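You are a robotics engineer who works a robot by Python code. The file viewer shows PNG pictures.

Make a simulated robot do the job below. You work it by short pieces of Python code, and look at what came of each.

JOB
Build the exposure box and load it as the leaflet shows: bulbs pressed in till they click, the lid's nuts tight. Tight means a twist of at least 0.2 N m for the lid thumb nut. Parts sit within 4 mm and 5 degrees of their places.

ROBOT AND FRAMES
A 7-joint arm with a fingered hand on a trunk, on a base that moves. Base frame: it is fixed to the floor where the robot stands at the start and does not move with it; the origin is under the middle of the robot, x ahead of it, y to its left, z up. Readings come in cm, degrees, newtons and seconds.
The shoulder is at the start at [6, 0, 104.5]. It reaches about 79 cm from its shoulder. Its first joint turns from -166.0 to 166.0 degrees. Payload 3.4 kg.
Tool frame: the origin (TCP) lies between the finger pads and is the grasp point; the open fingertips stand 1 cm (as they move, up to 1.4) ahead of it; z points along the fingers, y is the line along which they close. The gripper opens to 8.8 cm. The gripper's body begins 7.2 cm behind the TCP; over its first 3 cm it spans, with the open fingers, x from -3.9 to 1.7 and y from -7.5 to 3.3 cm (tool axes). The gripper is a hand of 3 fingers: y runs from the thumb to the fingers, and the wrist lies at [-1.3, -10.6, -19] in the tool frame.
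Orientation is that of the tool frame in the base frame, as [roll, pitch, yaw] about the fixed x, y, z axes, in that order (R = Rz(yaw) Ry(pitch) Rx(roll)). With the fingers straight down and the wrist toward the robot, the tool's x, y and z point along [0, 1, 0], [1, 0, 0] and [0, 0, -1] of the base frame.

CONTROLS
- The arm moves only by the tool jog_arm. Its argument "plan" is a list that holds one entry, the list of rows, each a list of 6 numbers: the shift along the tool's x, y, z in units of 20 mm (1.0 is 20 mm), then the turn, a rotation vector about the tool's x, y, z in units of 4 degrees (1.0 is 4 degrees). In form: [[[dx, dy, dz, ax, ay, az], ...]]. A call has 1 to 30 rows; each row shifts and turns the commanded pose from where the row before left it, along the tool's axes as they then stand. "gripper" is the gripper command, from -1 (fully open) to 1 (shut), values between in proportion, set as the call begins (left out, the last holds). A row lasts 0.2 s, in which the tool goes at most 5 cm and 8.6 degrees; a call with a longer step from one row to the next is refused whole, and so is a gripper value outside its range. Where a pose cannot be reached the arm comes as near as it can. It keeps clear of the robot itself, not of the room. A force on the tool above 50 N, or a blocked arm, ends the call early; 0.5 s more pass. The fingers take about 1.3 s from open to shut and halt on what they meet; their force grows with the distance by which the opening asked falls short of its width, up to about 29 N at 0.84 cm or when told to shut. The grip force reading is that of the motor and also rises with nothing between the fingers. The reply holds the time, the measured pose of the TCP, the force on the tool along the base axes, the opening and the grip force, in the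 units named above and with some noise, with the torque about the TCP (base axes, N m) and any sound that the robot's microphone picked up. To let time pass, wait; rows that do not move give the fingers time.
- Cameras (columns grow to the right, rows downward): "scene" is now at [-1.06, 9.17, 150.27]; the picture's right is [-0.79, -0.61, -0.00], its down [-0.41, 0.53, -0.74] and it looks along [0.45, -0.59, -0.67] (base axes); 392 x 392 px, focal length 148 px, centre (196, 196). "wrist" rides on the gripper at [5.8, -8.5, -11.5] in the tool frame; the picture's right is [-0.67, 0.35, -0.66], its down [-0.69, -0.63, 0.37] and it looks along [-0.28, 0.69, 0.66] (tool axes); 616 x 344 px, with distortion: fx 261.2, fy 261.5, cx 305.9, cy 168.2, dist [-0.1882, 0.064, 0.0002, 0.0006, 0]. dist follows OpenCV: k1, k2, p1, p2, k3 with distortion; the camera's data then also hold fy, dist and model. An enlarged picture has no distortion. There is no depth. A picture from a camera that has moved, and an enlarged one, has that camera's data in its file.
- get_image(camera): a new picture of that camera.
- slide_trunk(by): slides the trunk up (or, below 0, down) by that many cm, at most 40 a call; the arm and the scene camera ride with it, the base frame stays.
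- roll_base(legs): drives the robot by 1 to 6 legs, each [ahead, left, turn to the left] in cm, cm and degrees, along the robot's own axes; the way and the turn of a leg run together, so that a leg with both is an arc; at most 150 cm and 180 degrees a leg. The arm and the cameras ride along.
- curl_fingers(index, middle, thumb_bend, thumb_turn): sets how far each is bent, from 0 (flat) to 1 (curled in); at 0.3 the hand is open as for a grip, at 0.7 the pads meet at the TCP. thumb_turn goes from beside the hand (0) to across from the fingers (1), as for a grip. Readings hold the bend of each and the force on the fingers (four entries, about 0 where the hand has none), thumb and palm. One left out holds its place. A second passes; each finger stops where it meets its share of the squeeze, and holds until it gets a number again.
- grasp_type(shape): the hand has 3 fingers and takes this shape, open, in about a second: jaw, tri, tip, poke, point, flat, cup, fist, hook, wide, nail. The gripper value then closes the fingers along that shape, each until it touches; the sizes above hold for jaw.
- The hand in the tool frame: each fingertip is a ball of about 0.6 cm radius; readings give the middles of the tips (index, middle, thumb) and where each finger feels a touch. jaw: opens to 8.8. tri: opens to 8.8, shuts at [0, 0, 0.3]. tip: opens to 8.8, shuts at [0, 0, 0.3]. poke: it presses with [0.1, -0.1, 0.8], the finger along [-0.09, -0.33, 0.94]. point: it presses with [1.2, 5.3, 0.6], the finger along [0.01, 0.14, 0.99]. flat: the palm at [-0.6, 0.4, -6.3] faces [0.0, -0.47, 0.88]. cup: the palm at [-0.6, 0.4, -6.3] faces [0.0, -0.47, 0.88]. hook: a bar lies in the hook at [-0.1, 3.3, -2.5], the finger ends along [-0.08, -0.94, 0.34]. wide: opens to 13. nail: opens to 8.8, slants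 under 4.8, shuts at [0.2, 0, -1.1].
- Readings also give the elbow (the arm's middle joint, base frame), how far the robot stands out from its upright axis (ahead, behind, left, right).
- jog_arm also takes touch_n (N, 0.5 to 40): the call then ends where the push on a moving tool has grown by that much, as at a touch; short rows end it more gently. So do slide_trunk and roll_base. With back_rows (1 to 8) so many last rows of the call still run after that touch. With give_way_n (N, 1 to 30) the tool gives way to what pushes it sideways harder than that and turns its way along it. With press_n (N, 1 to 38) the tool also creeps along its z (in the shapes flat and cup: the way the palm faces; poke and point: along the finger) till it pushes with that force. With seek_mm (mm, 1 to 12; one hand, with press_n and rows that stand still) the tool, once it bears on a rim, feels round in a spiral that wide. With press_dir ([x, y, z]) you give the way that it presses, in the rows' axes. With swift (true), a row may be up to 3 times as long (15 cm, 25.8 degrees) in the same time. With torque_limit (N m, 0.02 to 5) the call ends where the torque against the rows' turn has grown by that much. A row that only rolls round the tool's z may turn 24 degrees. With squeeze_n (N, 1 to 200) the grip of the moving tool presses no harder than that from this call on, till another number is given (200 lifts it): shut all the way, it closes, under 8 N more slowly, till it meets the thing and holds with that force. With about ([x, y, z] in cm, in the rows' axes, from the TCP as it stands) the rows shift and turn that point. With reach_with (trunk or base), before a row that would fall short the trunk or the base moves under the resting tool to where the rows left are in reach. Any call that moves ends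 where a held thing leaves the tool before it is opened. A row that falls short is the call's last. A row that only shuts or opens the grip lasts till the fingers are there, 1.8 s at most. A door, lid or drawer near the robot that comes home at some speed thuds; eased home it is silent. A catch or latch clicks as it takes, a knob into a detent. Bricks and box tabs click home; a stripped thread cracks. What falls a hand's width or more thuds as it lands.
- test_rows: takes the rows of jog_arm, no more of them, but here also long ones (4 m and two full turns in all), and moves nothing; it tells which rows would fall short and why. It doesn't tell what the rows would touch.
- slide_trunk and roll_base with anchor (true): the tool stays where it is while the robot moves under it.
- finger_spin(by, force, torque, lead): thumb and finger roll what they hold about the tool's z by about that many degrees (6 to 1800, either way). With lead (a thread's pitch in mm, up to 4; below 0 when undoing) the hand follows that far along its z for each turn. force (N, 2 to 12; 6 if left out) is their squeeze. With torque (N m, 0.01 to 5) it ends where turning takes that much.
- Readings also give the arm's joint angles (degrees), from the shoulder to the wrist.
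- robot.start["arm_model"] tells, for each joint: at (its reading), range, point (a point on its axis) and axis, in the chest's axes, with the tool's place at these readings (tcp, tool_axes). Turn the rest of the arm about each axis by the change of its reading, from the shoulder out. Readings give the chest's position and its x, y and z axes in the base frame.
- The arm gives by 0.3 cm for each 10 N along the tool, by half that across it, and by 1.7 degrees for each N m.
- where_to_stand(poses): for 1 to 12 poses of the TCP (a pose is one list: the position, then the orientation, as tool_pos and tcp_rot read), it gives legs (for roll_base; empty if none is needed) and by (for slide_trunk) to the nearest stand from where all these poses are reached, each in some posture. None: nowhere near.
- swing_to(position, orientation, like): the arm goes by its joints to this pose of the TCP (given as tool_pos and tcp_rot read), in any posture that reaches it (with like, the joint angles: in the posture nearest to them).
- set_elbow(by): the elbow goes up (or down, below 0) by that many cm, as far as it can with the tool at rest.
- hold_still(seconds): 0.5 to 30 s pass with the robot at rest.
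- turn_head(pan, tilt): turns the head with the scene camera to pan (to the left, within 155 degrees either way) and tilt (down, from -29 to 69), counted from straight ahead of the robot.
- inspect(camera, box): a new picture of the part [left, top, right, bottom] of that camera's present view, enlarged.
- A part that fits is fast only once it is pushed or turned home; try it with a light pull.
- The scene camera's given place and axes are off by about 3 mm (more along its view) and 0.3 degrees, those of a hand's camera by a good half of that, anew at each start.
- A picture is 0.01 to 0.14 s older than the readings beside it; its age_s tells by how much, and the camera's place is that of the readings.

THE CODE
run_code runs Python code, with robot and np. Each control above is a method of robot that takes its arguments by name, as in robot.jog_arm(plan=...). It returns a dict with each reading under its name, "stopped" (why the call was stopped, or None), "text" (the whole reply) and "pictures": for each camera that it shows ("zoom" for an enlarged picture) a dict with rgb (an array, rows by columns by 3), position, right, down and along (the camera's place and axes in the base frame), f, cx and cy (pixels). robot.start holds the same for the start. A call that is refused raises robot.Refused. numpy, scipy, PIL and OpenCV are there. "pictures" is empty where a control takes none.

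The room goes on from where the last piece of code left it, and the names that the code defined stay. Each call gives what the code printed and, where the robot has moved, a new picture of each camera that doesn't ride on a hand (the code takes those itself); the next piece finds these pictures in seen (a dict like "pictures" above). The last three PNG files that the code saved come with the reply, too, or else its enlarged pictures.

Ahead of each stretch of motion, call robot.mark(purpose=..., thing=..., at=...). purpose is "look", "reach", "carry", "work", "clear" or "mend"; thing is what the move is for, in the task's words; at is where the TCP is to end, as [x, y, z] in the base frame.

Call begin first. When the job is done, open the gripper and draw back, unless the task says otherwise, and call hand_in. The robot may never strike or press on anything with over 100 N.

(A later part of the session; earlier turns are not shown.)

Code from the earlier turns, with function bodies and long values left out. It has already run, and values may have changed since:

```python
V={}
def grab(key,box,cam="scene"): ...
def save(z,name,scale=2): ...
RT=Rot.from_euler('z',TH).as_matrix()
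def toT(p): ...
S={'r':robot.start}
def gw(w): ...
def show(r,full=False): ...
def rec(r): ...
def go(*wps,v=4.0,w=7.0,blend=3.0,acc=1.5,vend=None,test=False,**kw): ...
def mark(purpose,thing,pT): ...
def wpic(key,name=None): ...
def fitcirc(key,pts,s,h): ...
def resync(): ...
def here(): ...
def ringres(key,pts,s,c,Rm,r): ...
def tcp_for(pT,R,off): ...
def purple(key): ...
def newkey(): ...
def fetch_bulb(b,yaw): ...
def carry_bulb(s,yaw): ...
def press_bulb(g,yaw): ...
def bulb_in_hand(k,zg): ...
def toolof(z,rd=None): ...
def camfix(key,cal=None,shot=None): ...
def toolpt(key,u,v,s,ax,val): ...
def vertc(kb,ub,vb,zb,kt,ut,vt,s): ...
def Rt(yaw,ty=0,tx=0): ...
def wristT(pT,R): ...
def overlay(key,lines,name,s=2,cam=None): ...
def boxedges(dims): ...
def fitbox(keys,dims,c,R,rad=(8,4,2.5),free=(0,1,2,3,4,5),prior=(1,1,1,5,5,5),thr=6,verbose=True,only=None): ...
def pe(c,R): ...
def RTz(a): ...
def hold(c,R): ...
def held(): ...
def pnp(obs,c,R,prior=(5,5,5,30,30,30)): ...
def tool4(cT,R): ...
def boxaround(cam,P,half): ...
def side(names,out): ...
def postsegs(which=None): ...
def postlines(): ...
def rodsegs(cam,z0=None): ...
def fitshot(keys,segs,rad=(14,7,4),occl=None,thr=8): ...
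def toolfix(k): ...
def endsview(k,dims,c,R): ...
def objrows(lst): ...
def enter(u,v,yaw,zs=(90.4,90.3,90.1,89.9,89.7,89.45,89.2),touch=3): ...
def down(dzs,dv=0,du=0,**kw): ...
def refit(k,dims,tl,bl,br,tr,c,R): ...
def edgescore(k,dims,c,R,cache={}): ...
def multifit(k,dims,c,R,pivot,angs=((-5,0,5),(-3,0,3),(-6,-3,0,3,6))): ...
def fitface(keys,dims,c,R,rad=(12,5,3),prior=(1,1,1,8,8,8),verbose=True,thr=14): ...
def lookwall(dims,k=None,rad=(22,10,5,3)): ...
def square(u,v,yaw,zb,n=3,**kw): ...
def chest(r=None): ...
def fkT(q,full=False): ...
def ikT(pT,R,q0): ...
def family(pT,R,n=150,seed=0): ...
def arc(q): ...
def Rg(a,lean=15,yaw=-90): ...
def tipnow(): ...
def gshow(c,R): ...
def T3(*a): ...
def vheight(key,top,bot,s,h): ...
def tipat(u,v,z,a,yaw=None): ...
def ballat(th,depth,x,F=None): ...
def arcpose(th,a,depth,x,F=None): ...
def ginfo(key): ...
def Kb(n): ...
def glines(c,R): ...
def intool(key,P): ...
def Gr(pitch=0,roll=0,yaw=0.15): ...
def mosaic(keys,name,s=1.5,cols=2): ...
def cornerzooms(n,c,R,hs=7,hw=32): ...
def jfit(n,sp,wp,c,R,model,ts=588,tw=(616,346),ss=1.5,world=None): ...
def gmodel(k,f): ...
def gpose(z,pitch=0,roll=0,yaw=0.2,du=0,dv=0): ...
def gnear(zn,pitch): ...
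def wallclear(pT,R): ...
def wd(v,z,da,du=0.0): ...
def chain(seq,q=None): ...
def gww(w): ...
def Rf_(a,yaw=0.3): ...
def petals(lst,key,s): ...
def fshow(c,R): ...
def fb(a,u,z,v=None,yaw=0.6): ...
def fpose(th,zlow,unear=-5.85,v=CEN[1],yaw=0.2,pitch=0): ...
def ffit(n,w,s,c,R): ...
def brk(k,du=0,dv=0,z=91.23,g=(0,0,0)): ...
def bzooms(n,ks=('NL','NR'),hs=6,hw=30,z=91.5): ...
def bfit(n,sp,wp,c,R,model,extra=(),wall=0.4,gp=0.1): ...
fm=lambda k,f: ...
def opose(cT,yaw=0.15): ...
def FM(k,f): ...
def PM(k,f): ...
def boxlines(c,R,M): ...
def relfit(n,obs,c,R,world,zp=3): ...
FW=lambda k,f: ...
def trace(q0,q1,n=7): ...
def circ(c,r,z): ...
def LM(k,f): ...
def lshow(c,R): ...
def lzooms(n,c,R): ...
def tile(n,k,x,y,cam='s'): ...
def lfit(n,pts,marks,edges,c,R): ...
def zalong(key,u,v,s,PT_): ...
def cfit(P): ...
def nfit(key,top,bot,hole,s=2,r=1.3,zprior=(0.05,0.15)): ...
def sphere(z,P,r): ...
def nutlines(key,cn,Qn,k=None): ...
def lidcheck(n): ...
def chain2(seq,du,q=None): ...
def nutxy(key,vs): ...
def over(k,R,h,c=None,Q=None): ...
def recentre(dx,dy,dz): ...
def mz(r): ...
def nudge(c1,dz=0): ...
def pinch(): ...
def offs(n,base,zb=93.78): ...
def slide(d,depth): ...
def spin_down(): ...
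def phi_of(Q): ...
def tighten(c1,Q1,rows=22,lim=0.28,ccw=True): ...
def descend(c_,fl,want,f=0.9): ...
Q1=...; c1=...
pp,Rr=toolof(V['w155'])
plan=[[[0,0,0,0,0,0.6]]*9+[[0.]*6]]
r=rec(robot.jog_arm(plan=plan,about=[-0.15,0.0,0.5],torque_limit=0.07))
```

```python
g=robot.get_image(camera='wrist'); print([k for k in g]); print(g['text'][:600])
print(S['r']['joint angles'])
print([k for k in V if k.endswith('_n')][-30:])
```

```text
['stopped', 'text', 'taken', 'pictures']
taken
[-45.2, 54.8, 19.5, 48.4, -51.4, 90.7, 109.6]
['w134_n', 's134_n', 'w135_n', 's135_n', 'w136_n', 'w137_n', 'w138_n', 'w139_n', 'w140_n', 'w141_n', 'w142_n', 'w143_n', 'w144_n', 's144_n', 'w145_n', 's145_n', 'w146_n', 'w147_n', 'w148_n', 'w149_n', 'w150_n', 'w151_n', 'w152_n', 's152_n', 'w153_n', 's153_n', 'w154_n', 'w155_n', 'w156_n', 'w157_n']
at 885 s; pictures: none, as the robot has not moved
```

```python
for k in range(128,158):
    key=f'w{k}'
    if key in V and 'read' in V[key]:
        rr=V[key]['read']; print(key,round(rr['time'],1),toT(np.array(rr['tool_pos'])).round(2),np.round(rr['ft_torque'],2),np.round(rr['contact_force'],1),rr['grip_width'],rr['gripper_force'],rr.get('stopped'))
```

```text
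w128 559.5 [ -9.47 -51.03  85.26] [0.03 0.01 0.  ] [-0.1  1.1 -1.6] 3.56 0.1 None
w129 561.5 [ -9.22 -51.09  82.27] [-0.01 -0.02  0.02] [-0.3  0.8  0.2] 3.56 0.0 None
w130 563.0 [ -9.24 -51.09  82.25] [ 0.01 -0.01 -0.03] [0.  0.3 0.8] 2.0 4.4 None
w131 563.5 [ -9.24 -51.1   82.27] [-0.03  0.    0.01] [-0.8  0.5 -0.1] 1.9 4.0 None
w132 567.5 [ -8.99 -50.84  82.28] [-0.02 -0.03  0.  ] [-0.7  0.9  0.2] 1.7 9.5 None
w133 571.5 [ -8.84 -10.45  97.69] [ 0.01  0.03 -0.01] [-0.2 -0.3 -0.6] 1.67 9.0 None
w134 572.5 [ -9.04 -10.77  97.29] [-0.01  0.01 -0.02] [-0.1 -0.5 -1.1] 1.67 8.5 None
w135 575.3 [ -9.04 -10.78  95.55] [-0.02 -0.01  0.04] [-1.4  1.3 -0.7] 1.93 9.0 stopped in row 11: the force on the tool changed by as much as was asked; the commanded pose now lies on the row's line, as far along as the tool got
w136 632.9 [ -9.19 -11.06  95.5 ] [ 0.03 -0.05  0.04] [0.2 0.4 0.3] 2.86 0.1 None
w137 653.8 [ -9.06 -11.06  95.26] [ 0.01 -0.01  0.01] [ 0.1  0.  -0.3] 3.24 0.0 the twist at the wrist rose to the torque asked for
w138 684.3 [ -9.11 -11.01  95.29] [-0.03 -0.01  0.02] [-0.3  0.3  0.8] 2.65 0.1 None
w139 687.1 [ -9.14 -11.13  95.22] [ 0.   -0.01 -0.03] [-1.7 -0.2 -0.5] 1.63 28.8 None
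w140 691.7 [ -9.12 -11.17  95.19] [0.01 0.01 0.28] [-1.1 -1.2  0.7] 1.5 29.1 stopped in row 14: the torque grew by the amount asked; the commanded pose is now the measured one
w141 696.9 [  7.37 -51.06  85.23] [ 0.    0.04 -0.01] [-0.4  0.2 -0.8] 3.73 0.2 None
w142 698.8 [  7.46 -51.05  82.36] [-0.02  0.01 -0.02] [-0.8  0.3 -0.4] 3.73 0.0 None
w143 700.9 [  7.57 -50.75  82.3 ] [0.   0.01 0.02] [-0.5  0.7 -0.1] 1.93 9.1 None
w144 705.1 [  8.   -10.64  97.59] [-0.02 -0.01  0.  ] [ 0.4  0.7 -0.3] 1.86 9.0 None
w145 706.1 [  7.9  -10.87  97.23] [-0.01 -0.06 -0.01] [-0.4 -0.2 -0.6] 1.86 8.8 None
w146 709.1 [  7.83 -10.87  95.7 ] [-0.01  0.03 -0.03] [1.5 0.1 0.6] 1.81 9.3 stopped in row 12: the force on the tool changed by as much as was asked; the commanded pose now lies on the row's line, as far along as the tool got
w147 781.6 [  7.96 -10.86  95.27] [ 0.02 -0.02  0.03] [ 0.   1.2 -0.9] 2.75 0.1 the twist at the wrist rose to the torque asked for
w148 791.3 [  7.75 -11.02  95.14] [ 0.01 -0.03  0.27] [-3.1 -1.   0.6] 1.37 29.0 None
w149 796.3 [  1.86 -50.83  85.32] [ 0.   -0.02  0.  ] [1.2 0.4 0.2] 3.65 0.0 None
w150 798.3 [  2.05 -50.87  82.43] [-0.01 -0.01  0.01] [ 0.1 -0.3 -0.2] 3.65 0.0 None
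w151 800.0 [  2.01 -50.89  82.26] [-0.02  0.02 -0.01] [0.4 0.9 0.7] 1.85 9.1 None
w152 805.8 [-9.37 10.19 97.63] [0.   0.03 0.  ] [-0.1  0.7 -0.4] 1.79 8.6 None
w153 806.8 [-9.18 10.03 97.18] [ 0.02  0.03 -0.01] [-0.6 -0.6 -1.1] 1.81 9.1 None
w154 809.8 [-9.2  10.14 95.74] [ 0.03 -0.04  0.  ] [ 2.2 -0.2  0.9] 1.78 9.7 stopped in row 12: the force on the tool changed by as much as was asked; the commanded pose now lies on the row's line, as far along as the tool got
w155 874.1 [-9.27 10.1  95.39] [-0.03 -0.01  0.01] [-0.8  0.4 -0.4] 2.7 0.2 the twist at the wrist rose to the torque asked for
w156 882.4 [-9.    9.92 95.29] [0.   0.   0.22] [-3.  -3.5  1.1] 1.49 28.9 None
w157 884.7 [-8.98  9.88 95.29] [-0.03 -0.01  0.21] [-4.9 -3.2  0.3] 1.48 28.8 None
at 885 s; pictures: none, as the robot has not moved
```

```python
for k in ('w140_n','w148_n','w155_n','w157_n','w138_n','w147_n'):
    print(k,V[k]['rgb'].shape)
mosaic(['w140_n','w148_n','w138_n','w147_n','w155_n','w157_n'],'a.png',1.2)
```

```text
w140_n (346, 616, 3)
w148_n (346, 616, 3)
w155_n (346, 616, 3)
w157_n (346, 616, 3)
w138_n (346, 616, 3)
w147_n (346, 616, 3)
tile (415, 739, 3)
at 885 s; pictures: a.png
```

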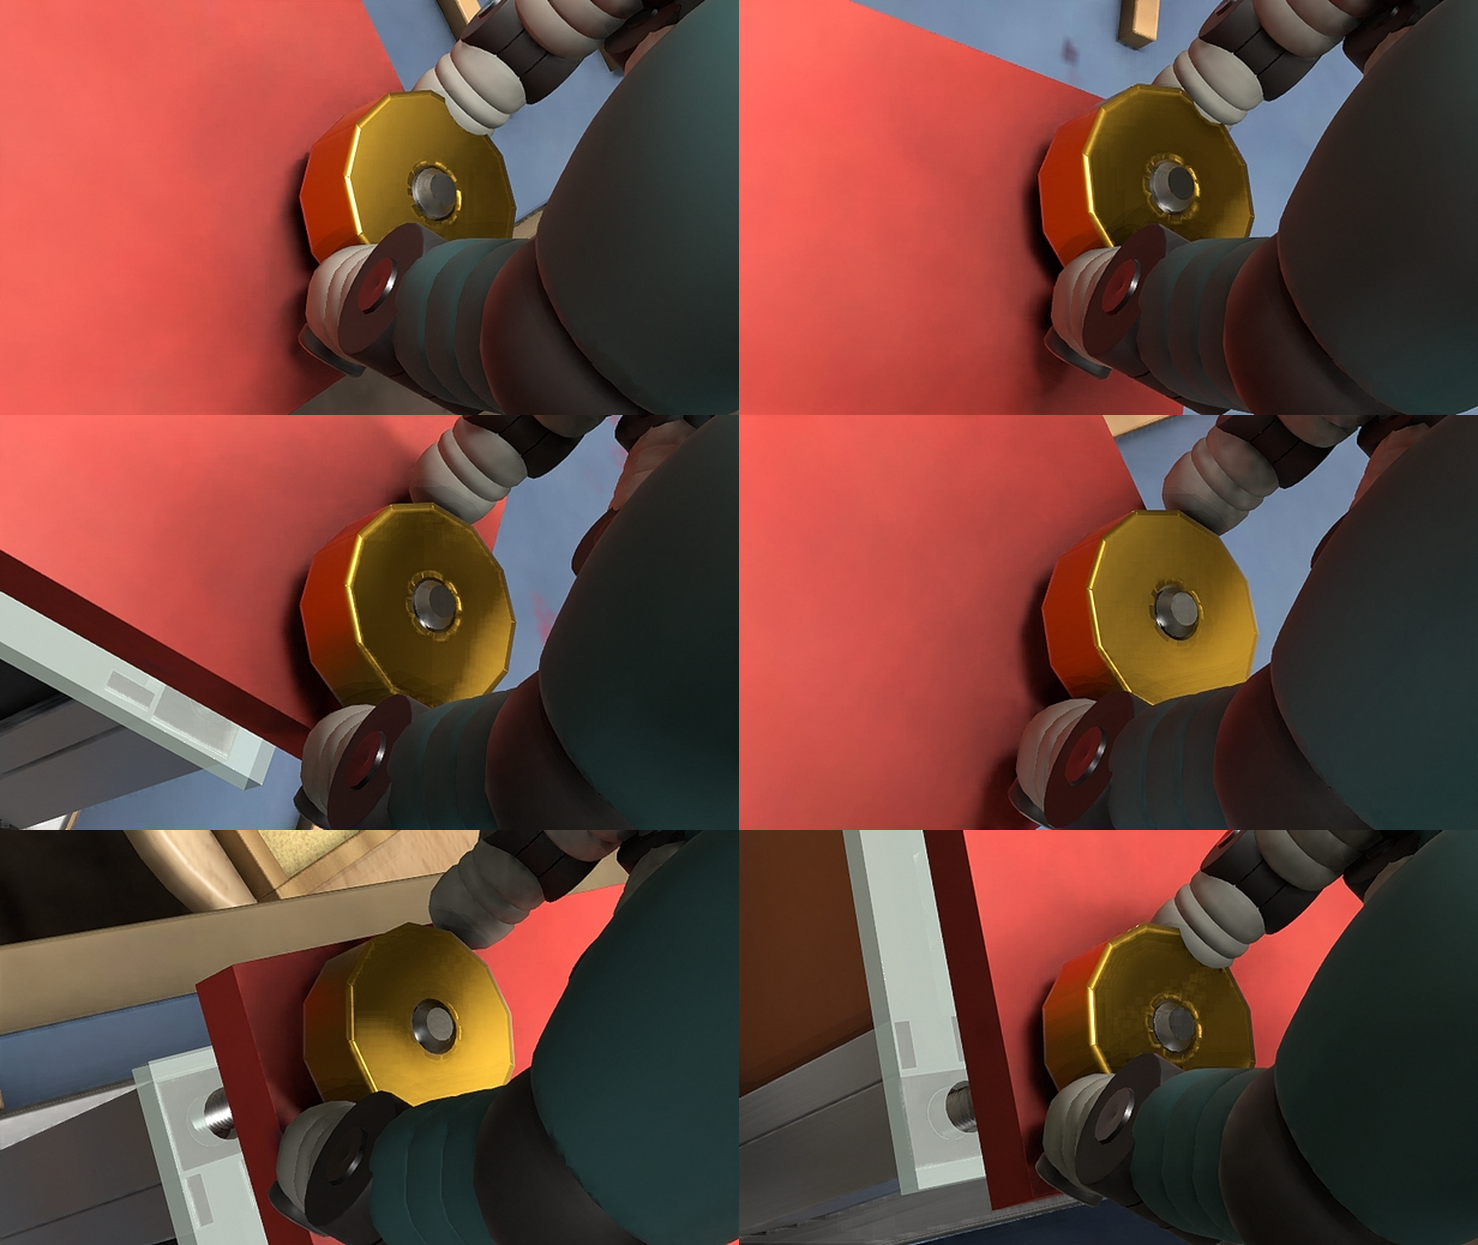

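```python
c1,Q1=nfit('w157_n',{0:(589,357),1:(586,263),2:(618,190),3:(682,158),6:(851,300),7:(858,392)},{0:(509,388),1:(508,294),2:(545,222)},(727,328),zprior=(0.2,0.05))
a=(phi_of(Q1)-15)%30-90
print(a)
mark('work','thumb nut',here())
n=10
rows=[[0.]*6]*2+[[0,0,0,0,0,a/4/n]]*n
r=rec(robot.jog_arm(plan=[rows],about=[float(c1[0]),float(c1[1]),0.5],gripper=gw(3.1))); show(r); resync()
wpic('w158'); grab('w158_n',[225,175,340,255],'wrist'); save(V['w158_n'],'a.png',2)
```

```text
nut top [-0.24  0.04  0.24] tilt x,y [-0.2  1.5] phi 10.6 hub bottom [-0.2   0.05  1.74] res 1.4
-64.44081071982333
t888.9 T [-9.25  9.95 95.45] yaw 17.7 z [0.006, -0.002, -1.0] F [ 0.19  0.31 -0.4 ] M [-0.   -0.01  0.01] w 3.03 gf 0.1 stop: None | joints allow a turn about the tool's z of: [70.0, -110.0]
at 889 s; pictures: scene, a.png
```

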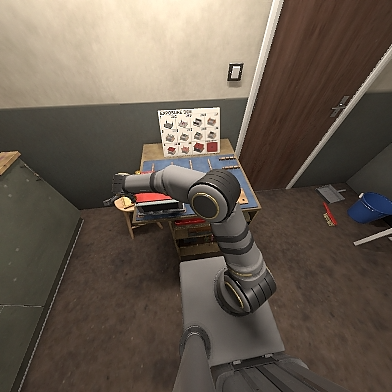

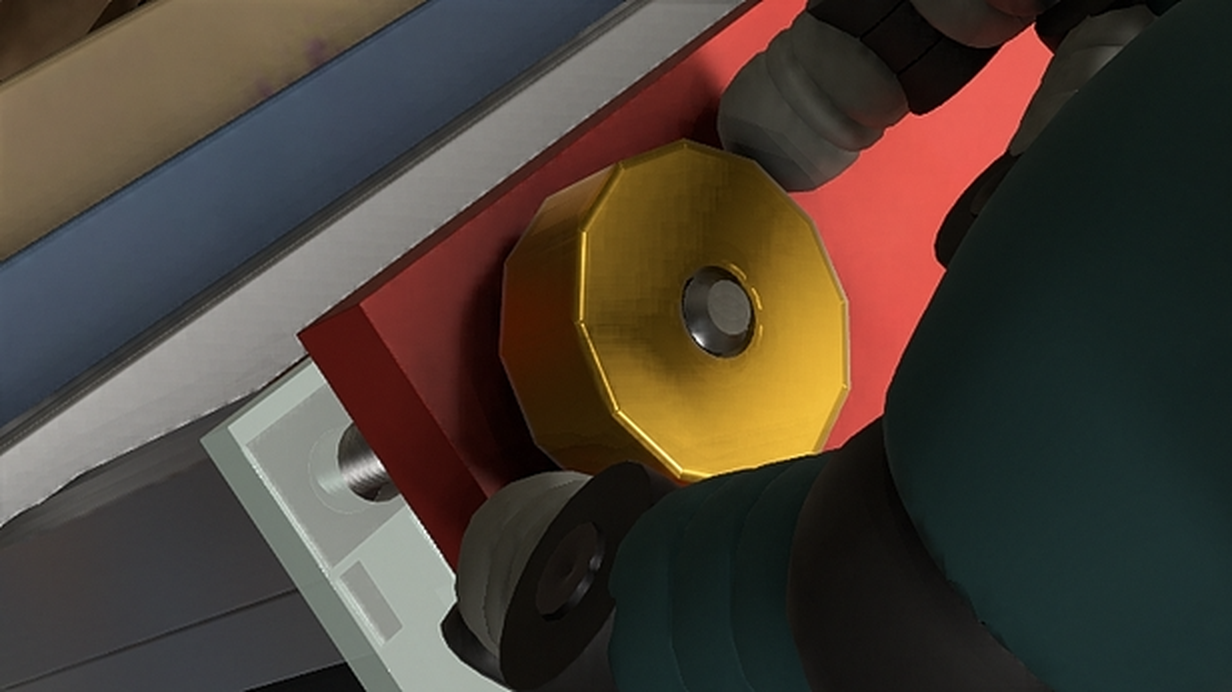

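```python
c1,Q1=nfit('w158_n',{11:(618,410),0:(582,321),1:(584,231),2:(619,163),3:(685,141),6:(847,299),7:(848,388)},{0:(501,355),1:(504,265),2:(547,197)},(720,311),zprior=(0.3,0.06))
sh=np.array([c1[0]+0.15,c1[1]-0.02])/2
a=(phi_of(Q1)-15+15)%30-15
dz=max(0,c1[2]-0.1)
print(sh*2,a,dz)
mark('work','thumb nut',here())
r=rec(robot.jog_arm(plan=[[[sh[0],sh[1],dz/2,0,0,a/4]]+[[0.]*6]],gripper=gw(3.1))); show(r)
r=rec(robot.jog_arm(plan=[[[0.]*6]*3],gripper=1,squeeze_n=200)); show(r); print(r['finger forces']); resync()
```

```text
nut top [-0.16  0.18  0.32] tilt x,y [1.3 1.2] phi 15.7 hub bottom [-0.13  0.14  1.82] res 1.8
[-0.01  0.16] 0.7159677833302496 0.216732246113754
t889.5 T [-9.18 10.14 95.16] yaw 17.3 z [0.008, -0.003, -1.0] F [0.22 0.98 0.6 ] M [-0.   -0.01  0.02] w 3.03 gf 0.1 stop: None | joints allow a turn about the tool's z of: [70.0, -110.0]
t890.9 T [-9.14 10.11 95.14] yaw 17.1 z [0.008, -0.003, -1.0] F [ 0.9  -1.02  0.  ] M [ 0.    0.02 -0.05] w 1.39 gf 29.4 stop: None | mean force: [0.19, -0.32, -0.2] / touch: [[0.02, 1.03, 0.31], -, [0.02, -1.41, 0.21]] / joints allow a turn about the tool's z of: [70.0, -110.0]
[27.8, 0.1, 0.1, 0.0, 27.1, 0.1]
at 891 s; pictures: scene
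```

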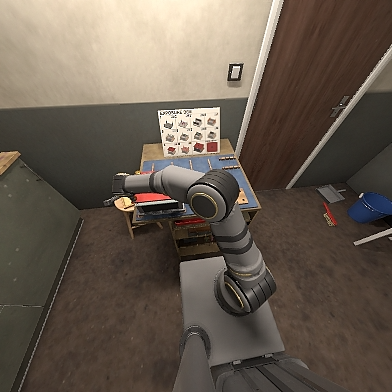

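```python
r=rec(robot.jog_arm(plan=[[[0,0,0,0,0,0.75]]*19+[[0.]*6]],about=[-0.12,0.0,0.5],torque_limit=0.29)); show(r); resync(); print(r['finger forces'])
wpic('w159'); grab('w159_n',[225,175,340,255],'wrist'); save(V['w159_n'],'a.png',2)
```

```text
t895.2 T [-8.17  9.61 94.82] yaw -23.8 z [0.013, -0.006, -1.0] F [18.61 -3.75 -3.8 ] M [-0.01 -0.02  0.  ] w 1.14 gf 29.4 stop: stopped in row 15: the torque grew by the amount asked; the commanded pose is now the measured one | touch: [[0.21, 0.19, -0.06], -, -] / joints allow a turn about the tool's z of: [30.0, -150.0] / stopped in row 15: the torque grew by the amount asked; the commanded pose is now the measured one
[22.7, 0.0, 0.0, 0.0, 0.1, 0.1]
at 895 s; pictures: scene, a.png
```

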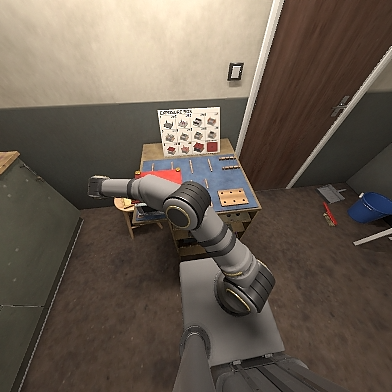

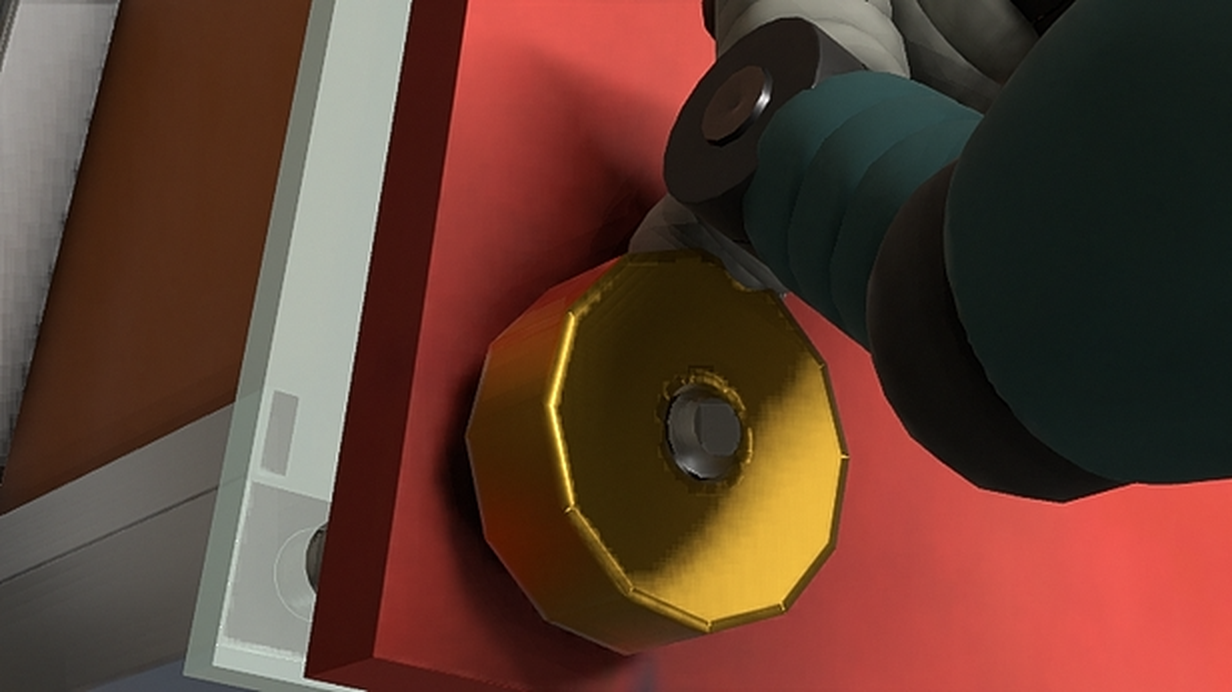

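```python
rr=S['r']; print(rr['fingertips'],rr['bend'],rr['touch'],rr['finger forces'])
c1,Q1=nfit('w159_n',{10:(632,592),11:(571,511),0:(552,406),1:(571,316),2:(628,258),5:(825,364),6:(845,457),7:(833,546),8:(783,608),9:(708,628)},{11:(486,540),0:(467,438),1:(488,347)},(706,432),zprior=(-0.1,0.2))
pp,Rr=toolof(V['w159']); print(toT(pp+Rr@c1), phi_of(Q1))
save(V['w159'],'a.png',2)
```

```text
[[0.13, 0.31, 0.1], [-0.72, -0.22, -4.95], [1.14, 1.63, -1.27]] [0.72, 1.0, 0.88, 1.0] [[0.21, 0.19, -0.06], None, None] [22.7, 0.0, 0.0, 0.0, 0.1, 0.1]
nut top [-0.31 -0.93 -0.03] tilt x,y [178.9 180.8] phi 28.9 hub bottom [-0.28 -0.96  1.47] res 1.5
[-9.15  9.71 94.89] 28.854597555554943
at 895 s; pictures: a.png
```

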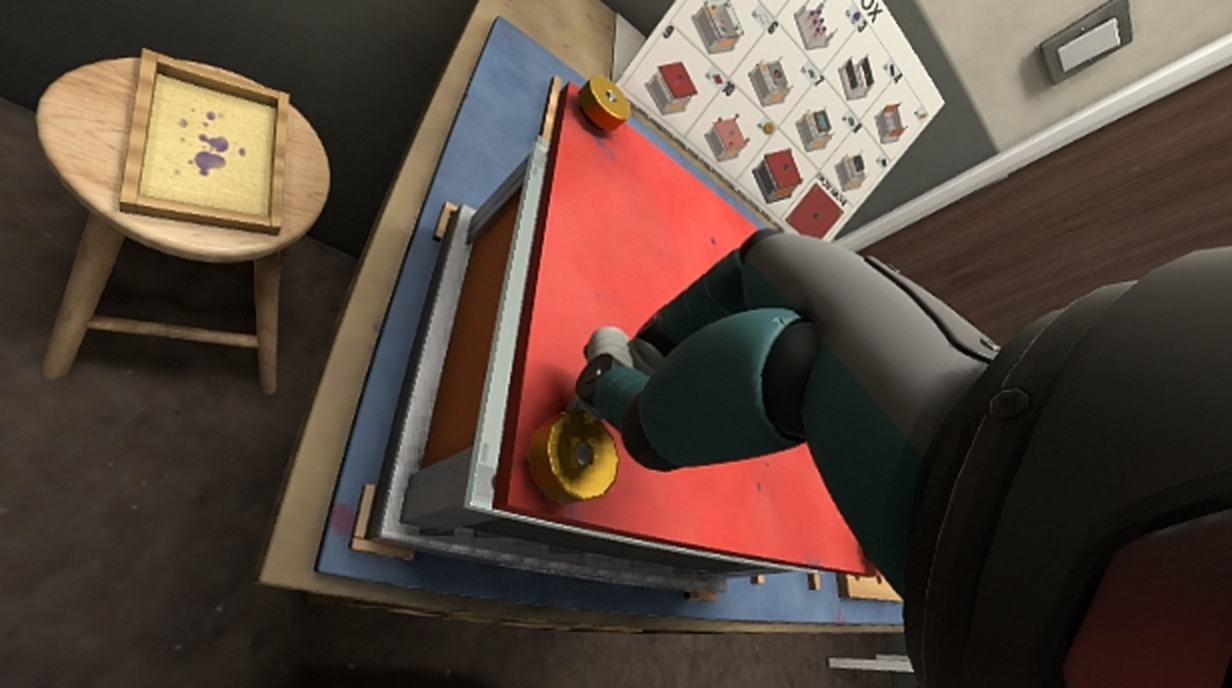

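```python
print(V['w158']['read']['bend'],V['w158']['read']['fingertips'])
mark('mend','thumb nut',here())
r=rec(robot.curl_fingers(index=0.62)); show(r); print(r['fingertips'],r['bend'],r['finger forces']); resync()
wpic('w160'); grab('w160_n',[225,175,340,255],'wrist'); save(V['w160_n'],'a.png',2)
```

```text
[0.55, 0.93, 0.55, 1.0] [[-0.03, 2.08, 0.47], [-0.63, -0.29, -4.0], [0.1, -2.27, 0.17]]
t897.0 T [-8.92  9.92 95.18] yaw -23.3 z [0.008, -0.003, -1.0] F [-0.58  0.07  0.7 ] M [-0.02  0.01 -0.01] w 0.0 gf 0.2 stop: None | mean force: [3.63, -2.39, -0.6]
[[0.43, 1.8, 0.48], [-0.72, -0.22, -4.95], [0.46, 1.27, -0.8]] [0.58, 1.0, 0.84, 1.0] [0.0, 0.1, 0.0, 0.0, 0.2, 0.0]
at 897 s; pictures: scene, a.png
```

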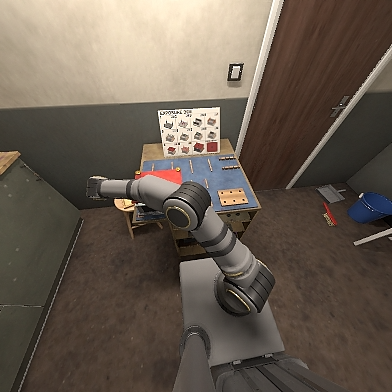

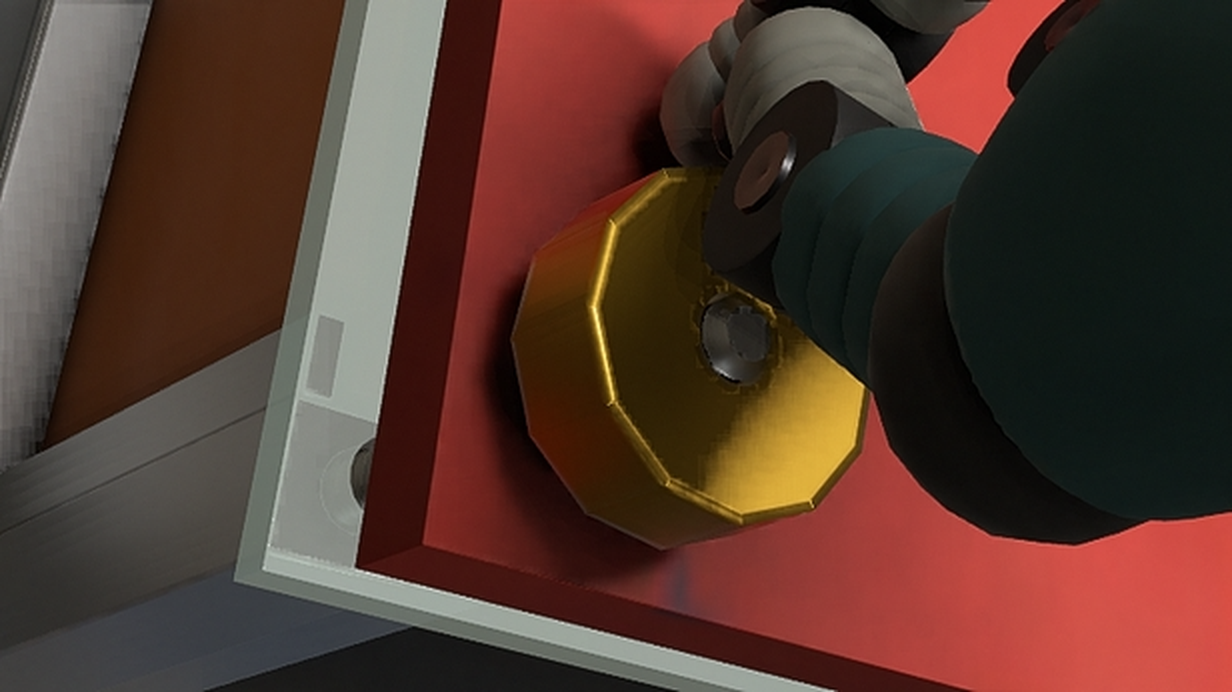

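```python
p=here()
mark('clear','thumb nut',p+np.array([0,0,3.3]))
r=go((p+np.array([0,0,3.3]),S['R']))
mark('reach','thumb nut',p+np.array([9,0,3.3]))
r=rec(robot.roll_base(legs=[[9,0,0]])); show(r); resync(); print(r['robot x, y, heading'], r['joint angles'], r['fingertips'])
```

```text
t898.1 T [-8.85  9.83 98.38] yaw -23.3 z [0.008, -0.003, -1.0] F [0.42 0.52 0.  ] M [0.02 0.01 0.01] w 0.0 gf 0.1 stop: None | joints allow a turn about the tool's z of: [30.0, -150.0]
t899.5 T [ 0.07 10.11 98.3 ] yaw -23.3 z [0.008, -0.003, -1.0] F [-0.07  0.63 -0.9 ] M [ 0.02  0.01 -0.03] w 0.0 gf 0.0 stop: None | 
[3.68, -13.05, -24.1] [-39.7, 40.9, 22.3, 67.1, -53.8, 74.6, 95.3] [[0.43, 1.8, 0.48], [-0.72, -0.22, -4.95], [0.46, 1.35, -0.9]]
at 900 s; pictures: scene
```

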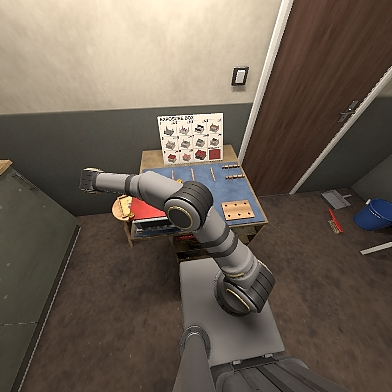

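```python
chain([((7.9,10.1,97.2),48),((7.9,10.1,95.2),48),((7.9,10.1,95.2),10),((7.9,10.1,95.2),-20)])
go((np.array([7.9,10.1,97.2]),48),test=True)
```

```text
[ 7.9 10.1 97.2] [ -7.  51.  50.  65. -41.  42.   7.] e 0.00 wrist [  1.8   1.4 116.2] elbow [-19. -22. 119.]
[ 7.9 10.1 95.2] [ -7.  52.  49.  67. -42.  39.   8.] e 0.00 wrist [  1.8   1.4 114.2] elbow [-18. -22. 119.]
[ 7.9 10.1 95.2] [-27.  46.  26.  66. -52.  48.  59.] e 0.00 wrist [ -2.3   7.  114.2] elbow [-22. -16. 121.]
[ 7.9 10.1 95.2] [-39.  57.  18.  45. -52.  71.  82.] e 0.00 wrist [ -2.5  12.5 114.2] elbow [-22. -12. 116.]
13 every row is in reach
fingertips at the last pose, as now bent (base frame): [[69.5, -0.1, 96.8], [68.1, -1.9, 102.2], [69.2, -0.3, 98.1]]
at 900 s; pictures: scene
```

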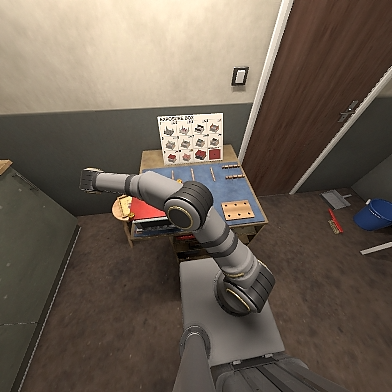

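```python
mark('reach','thumb nut',np.array([7.9,10.1,97.0]))
r=go((np.array([7.9,10.1,97.0]),45),gripper=gw(3.7)); print(r['shape'],r['fingertips'],r['bend'])
wpic('w161'); grab('w161_n',[200,165,340,265],'wrist'); save(V['w161_n'],'a.png',2)
```

```text
t902.6 T [ 7.94 10.18 97.01] yaw 45.0 z [0.002, 0.002, -1.0] F [-0.43 -0.74  0.2 ] M [0.04 0.02 0.  ] w 3.64 gf 0.1 stop: None | joints allow a turn about the tool's z of: [70.0, -40.0]
tip [[0.01, 2.51, 0.4], [-0.61, -0.26, -3.96], [0.11, -2.49, 0.27]] [0.53, 0.93, 0.53, 1.0]
at 903 s; pictures: scene, a.png
```

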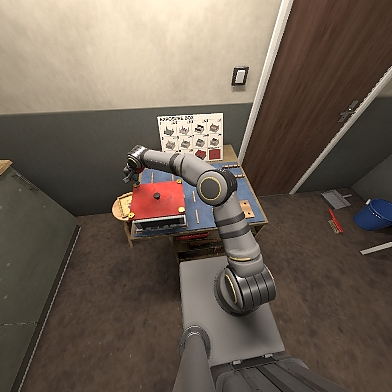

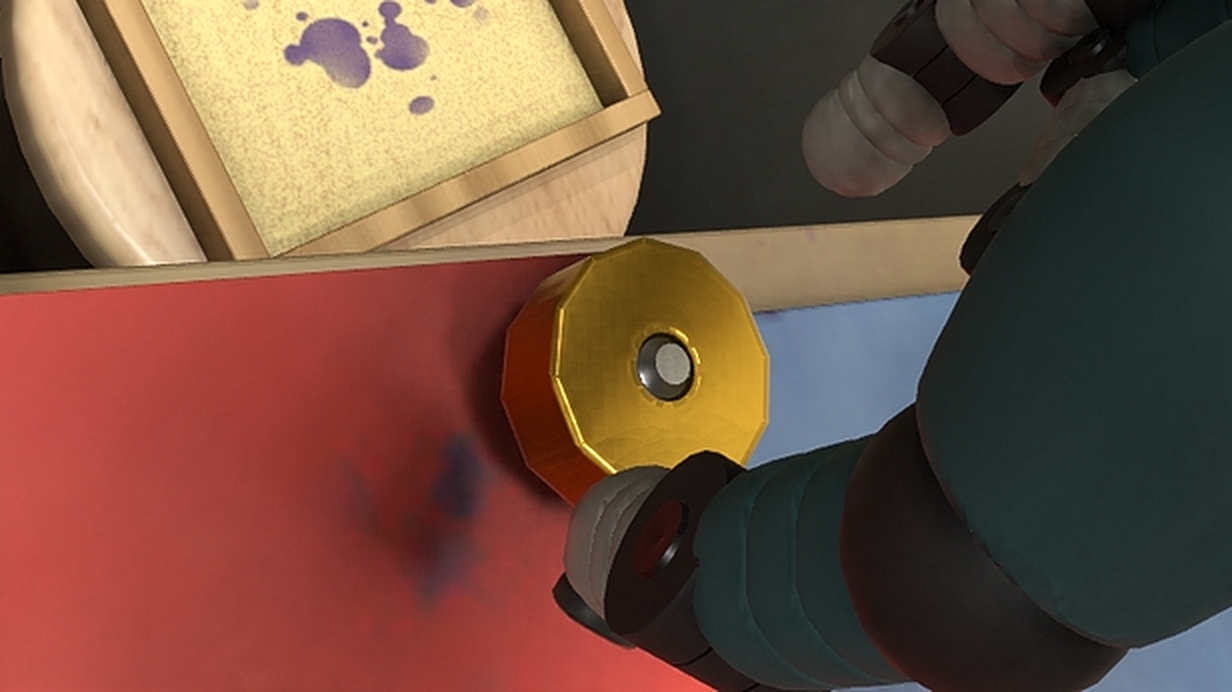

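```python
c1,Q1=nfit('w161_n',{11:(581,445),0:(556,374),1:(559,303),2:(592,256),3:(644,238),4:(699,253),5:(745,299),6:(768,359),7:(767,421)},{11:(526,467),0:(502,398),1:(506,331)},(665,367),zprior=(1.95,0.1))
pp,Rr=toolof(V['w161']); print(toT(pp+Rr@c1), phi_of(Q1))
```

```text
nut top [-0.04 -0.1   1.93] tilt x,y [178.4 180.2] phi 17.0 hub bottom [-0.03 -0.14  3.43] res 1.5
[ 7.92 10.05 95.1 ] 17.020596224732067
at 903 s; pictures: none, as the robot has not moved
```

```python
def seat_grip(c1,Q1,ztop=0.08,x0=-0.04):
    a=(phi_of(Q1)-15+15)%30-15
    d=np.array([c1[0]-x0,c1[1]-0.02,c1[2]-ztop]); print('shift',d.round(2),'turn',round(a,1))
    mark('reach','thumb nut',here()+RT.T@S['R']@d)
    n=max(1,int(np.ceil(abs(d[2])/0.7)))
    rows=[[d[0]/2,d[1]/2,d[2]/2/n,0,0,0]]+[[0,0,d[2]/2/n,0,0,a/4/max(1,n-1)]]*(n-1)
    if n==1: rows[0][5]=a/4
    r=rec(robot.jog_arm(plan=[rows],gripper=gw(3.3))); show(r)
    mark('work','thumb nut',here())
    r=rec(robot.jog_arm(plan=[[[0.]*6]*3],gripper=1,squeeze_n=200)); show(r); print(r['finger forces']); resync(); return r
def twist(rows=22,lim=0.26,rate=0.75):
    r=rec(robot.jog_arm(plan=[[[0,0,0,0,0,rate]]*rows+[[0.]*6]],about=[-0.04,0.0,0.5],torque_limit=lim)); show(r); resync(); print(r['finger forces']); return r
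r=seat_grip(c1,Q1)
wpic('w162'); grab('w162_n',[225,175,340,255],'wrist')
if min(r['finger forces'][0],r['finger forces'][4])>20:
    r=twist(21,0.26)
    wpic('w163'); grab('w163_n',[225,175,340,255],'wrist'); mosaic(['w162_n','w163_n'],'a.png',1.3)
```

```text
shift [ 0.   -0.12  1.85] turn 2.0
t903.6 T [ 7.86  9.85 95.18] yaw 43.0 z [-0.002, 0.0, -1.0] F [0.27 0.12 0.7 ] M [-0.02  0.05  0.  ] w 3.31 gf 0.1 stop: None | joints allow a turn about the tool's z of: [70.0, -50.0]
t905.4 T [ 7.86  9.79 95.16] yaw 43.0 z [-0.001, -0.001, -1.0] F [-1.37 -1.83 -0.8 ] M [ 0.    0.   -0.03] w 1.63 gf 29.0 stop: None | mean force: [-0.7, -0.64, -0.16] / touch: [[0.02, 1.16, 0.27], -, [0.03, -1.2, 0.17]] / joints allow a turn about the tool's z of: [70.0, -50.0]
[26.0, 0.0, 0.0, 0.0, 27.7, 0.1]
t910.2 T [ 7.81  9.99 95.06] yaw -20.0 z [-0.001, -0.002, -1.0] F [-1.98 -2.66 -0.8 ] M [-0.02  0.02  0.02] w 1.58 gf 29.5 stop: None | touch: [[0.03, 1.15, 0.36], -, [-0.15, -1.18, 0.21]] / joints allow a turn about the tool's z of: [10.0, -110.0]
[27.3, 0.0, 0.0, 0.0, 27.9, 0.0]
tile (449, 800, 3)
at 910 s; pictures: scene, a.png
```

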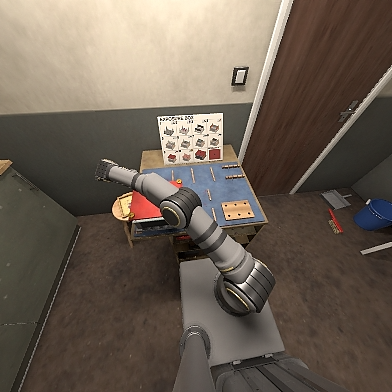

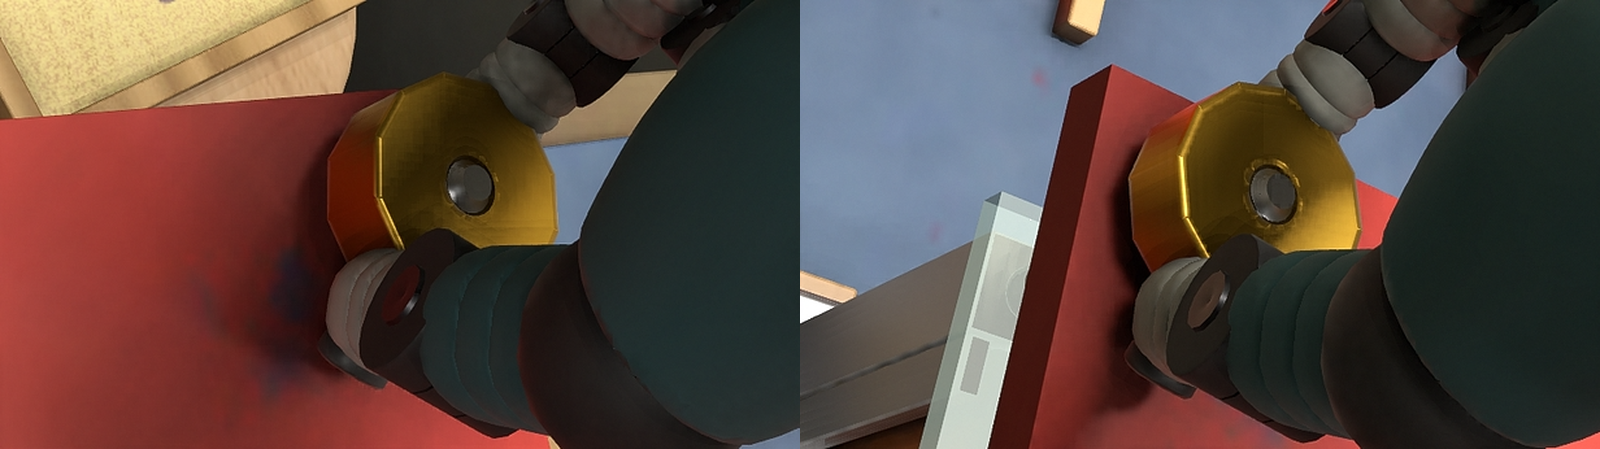

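```python
mark('work','thumb nut',here())
rows=[[0.]*6]*2+[[0,0,0,0,0,-62/4/10]]*10
r=rec(robot.jog_arm(plan=[rows],about=[-0.08,0.0,0.5],gripper=gw(3.1))); show(r); resync()
r=rec(robot.finger_spin(by=500,force=6,torque=0.06,lead=1.0)); show(r); resync()
wpic('w164'); grab('w164_n',[225,175,340,255],'wrist'); save(V['w164_n'],'a.png',2)
```

```text
t914.1 T [ 7.81  9.92 95.16] yaw 42.1 z [0.003, 0.005, -1.0] F [-0.07  0.41  0.8 ] M [-0.   -0.01 -0.02] w 3.15 gf 0.1 stop: None | joints allow a turn about the tool's z of: [70.0, -50.0]
t919.4 T [ 7.78  9.95 95.18] yaw 42.1 z [0.003, 0.002, -1.0] F [ 0.21 -0.46 -0.9 ] M [-0.    0.01 -0.03] w 3.13 gf 0.1 stop: the twist at the wrist rose to the torque asked for | mean force: [0.0, -0.33, -0.08] / fingers rolled: 39.0 / strokes: 1 / stopped: the twist at the wrist rose to the torque asked for
at 919 s; pictures: scene, a.png
```

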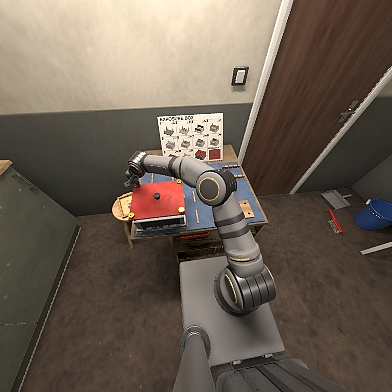

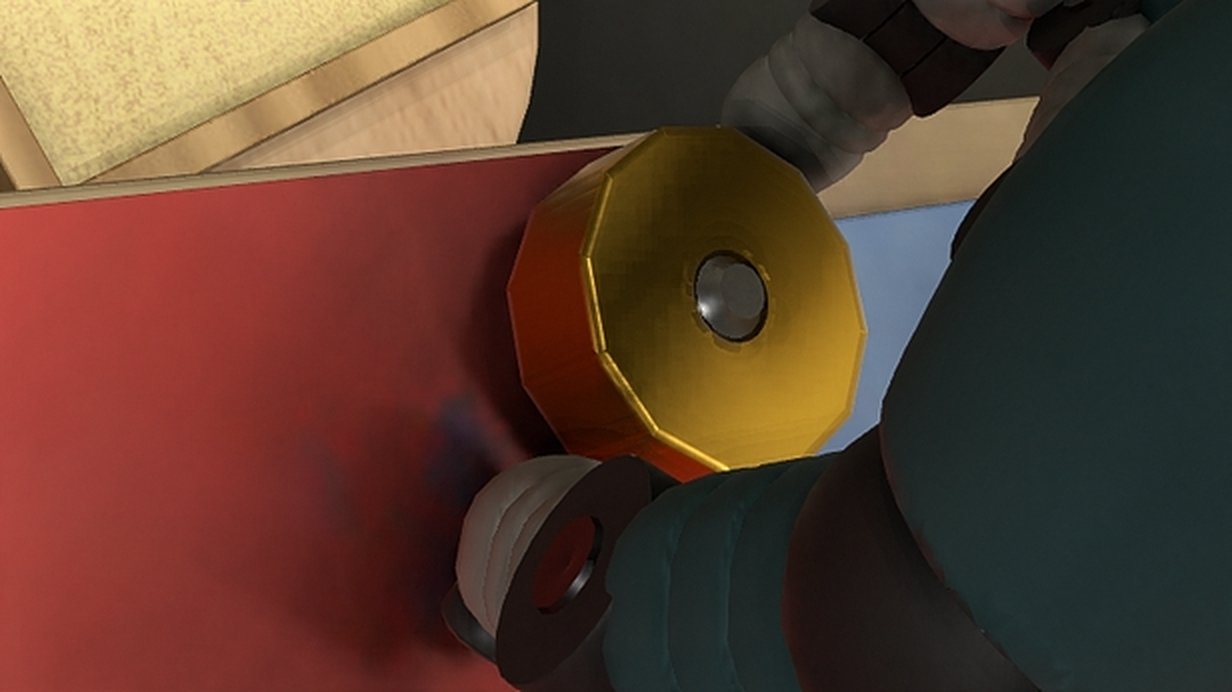

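```python
c1,Q1=nfit('w164_n',{11:(657,432),0:(602,352),1:(588,257),2:(608,175),3:(663,129),6:(848,245),7:(866,331),8:(850,411)},{0:(523,387),1:(508,291),2:(530,210)},(732,296),zprior=(0.1,0.06))
print(phi_of(Q1))
r=seat_grip(c1,Q1)
wpic('w165'); grab('w165_n',[225,175,340,255],'wrist')
if min(r['finger forces'][0],r['finger forces'][4])>20:
    r=twist(21,0.26)
    wpic('w166'); grab('w166_n',[225,175,340,255],'wrist'); mosaic(['w165_n','w166_n'],'a.png',1.3)
```

```text
nut top [-0.08  0.19  0.11] tilt x,y [179.5 180.3] phi 1.3 hub bottom [-0.07  0.18  1.61] res 1.7
1.3047107424376918
shift [-0.04  0.17  0.03] turn -13.7
t920.2 T [ 7.98 10.09 95.04] yaw 55.5 z [0.003, 0.004, -1.0] F [0.29 0.57 0.1 ] M [-0.04  0.    0.  ] w 3.18 gf 0.1 stop: None | joints allow a turn about the tool's z of: [80.0, -30.0]
t922.0 T [ 7.98 10.07 94.99] yaw 55.6 z [0.004, 0.006, -1.0] F [-0.51 -0.34  0.1 ] M [-0.   -0.01 -0.04] w 1.57 gf 29.0 stop: None | mean force: [0.1, -0.35, -0.1] / touch: [[0.06, 0.97, 0.25], -, [0.1, -1.39, 0.21]] / joints allow a turn about the tool's z of: [80.0, -30.0]
[26.7, 0.0, 0.0, 0.0, 27.0, 0.0]
t929.1 T [ 7.94 10.1  95.08] yaw -6.8 z [-0.002, 0.0, -1.0] F [-0.27 -1.11 -0.6 ] M [-0.01 -0.02  0.23] w 1.46 gf 28.7 stop: None | touch: [[0.05, 1.05, 0.31], -, [-0.29, -1.39, 0.17]] / joints allow a turn about the tool's z of: [20.0, -100.0]
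[30.6, 0.1, 0.1, 0.1, 30.2, 0.0]
tile (449, 800, 3)
at 929 s; pictures: scene, a.png
```

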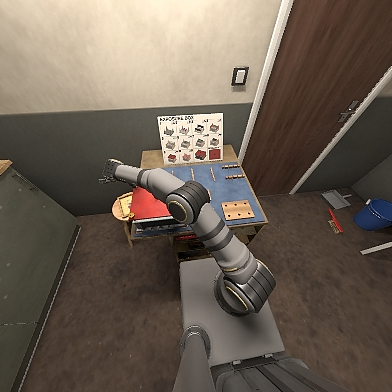

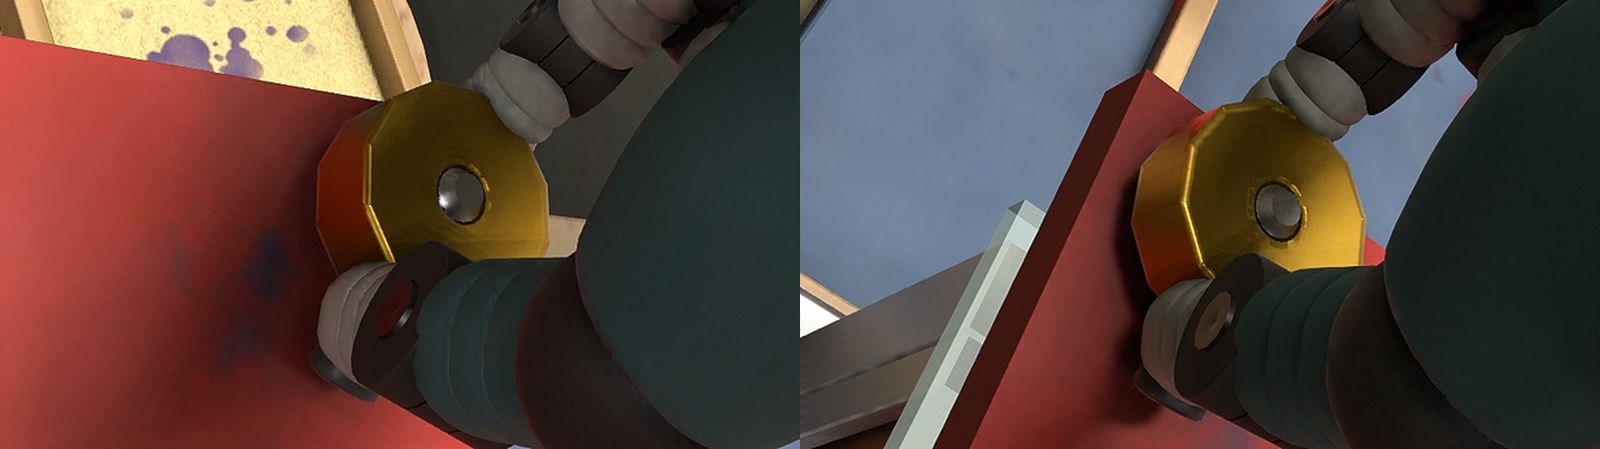

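```python
r=rec(robot.jog_arm(plan=[[[0,0,0,0,0,0.6]]*5+[[0.]*6]],about=[-0.15,0.0,0.5],torque_limit=0.06)); show(r); resync(); print(r['finger forces'])
r=rec(robot.hold_still(seconds=0.5)); show(r)
wpic('w167'); grab('w167_n',[225,175,340,255],'wrist'); mosaic(['w166_n','w167_n'],'a.png',1.3)
```

```text
t930.9 T [ 7.99  9.87 95.09] yaw -16.5 z [0.002, -0.0, -1.0] F [ 0.19 -2.11  0.3 ] M [ 0.02 -0.01  0.28] w 1.42 gf 28.4 stop: stopped in row 5: the torque grew by the amount asked; the commanded pose is now the measured one | touch: [[-0.09, 1.01, 0.24], -, [0.0, -1.36, 0.14]] / joints allow a turn about the tool's z of: [10.0, -110.0] / stopped in row 5: the torque grew by the amount asked; the commanded pose is now the measured one
[29.8, 0.1, 0.0, 0.0, 29.7, 0.0]
t931.4 T [ 7.99  9.87 95.1 ] yaw -16.4 z [0.002, 0.001, -1.0] F [-0.29 -2.99 -0.3 ] M [ 0.01 -0.    0.31] w 1.42 gf 29.2 stop: None | mean force: [-1.04, -2.33, -0.02] / touch: [[0.06, 0.94, 0.33], -, [0.01, -1.36, 0.26]]
tile (449, 800, 3)
at 931 s; pictures: scene, a.png
```

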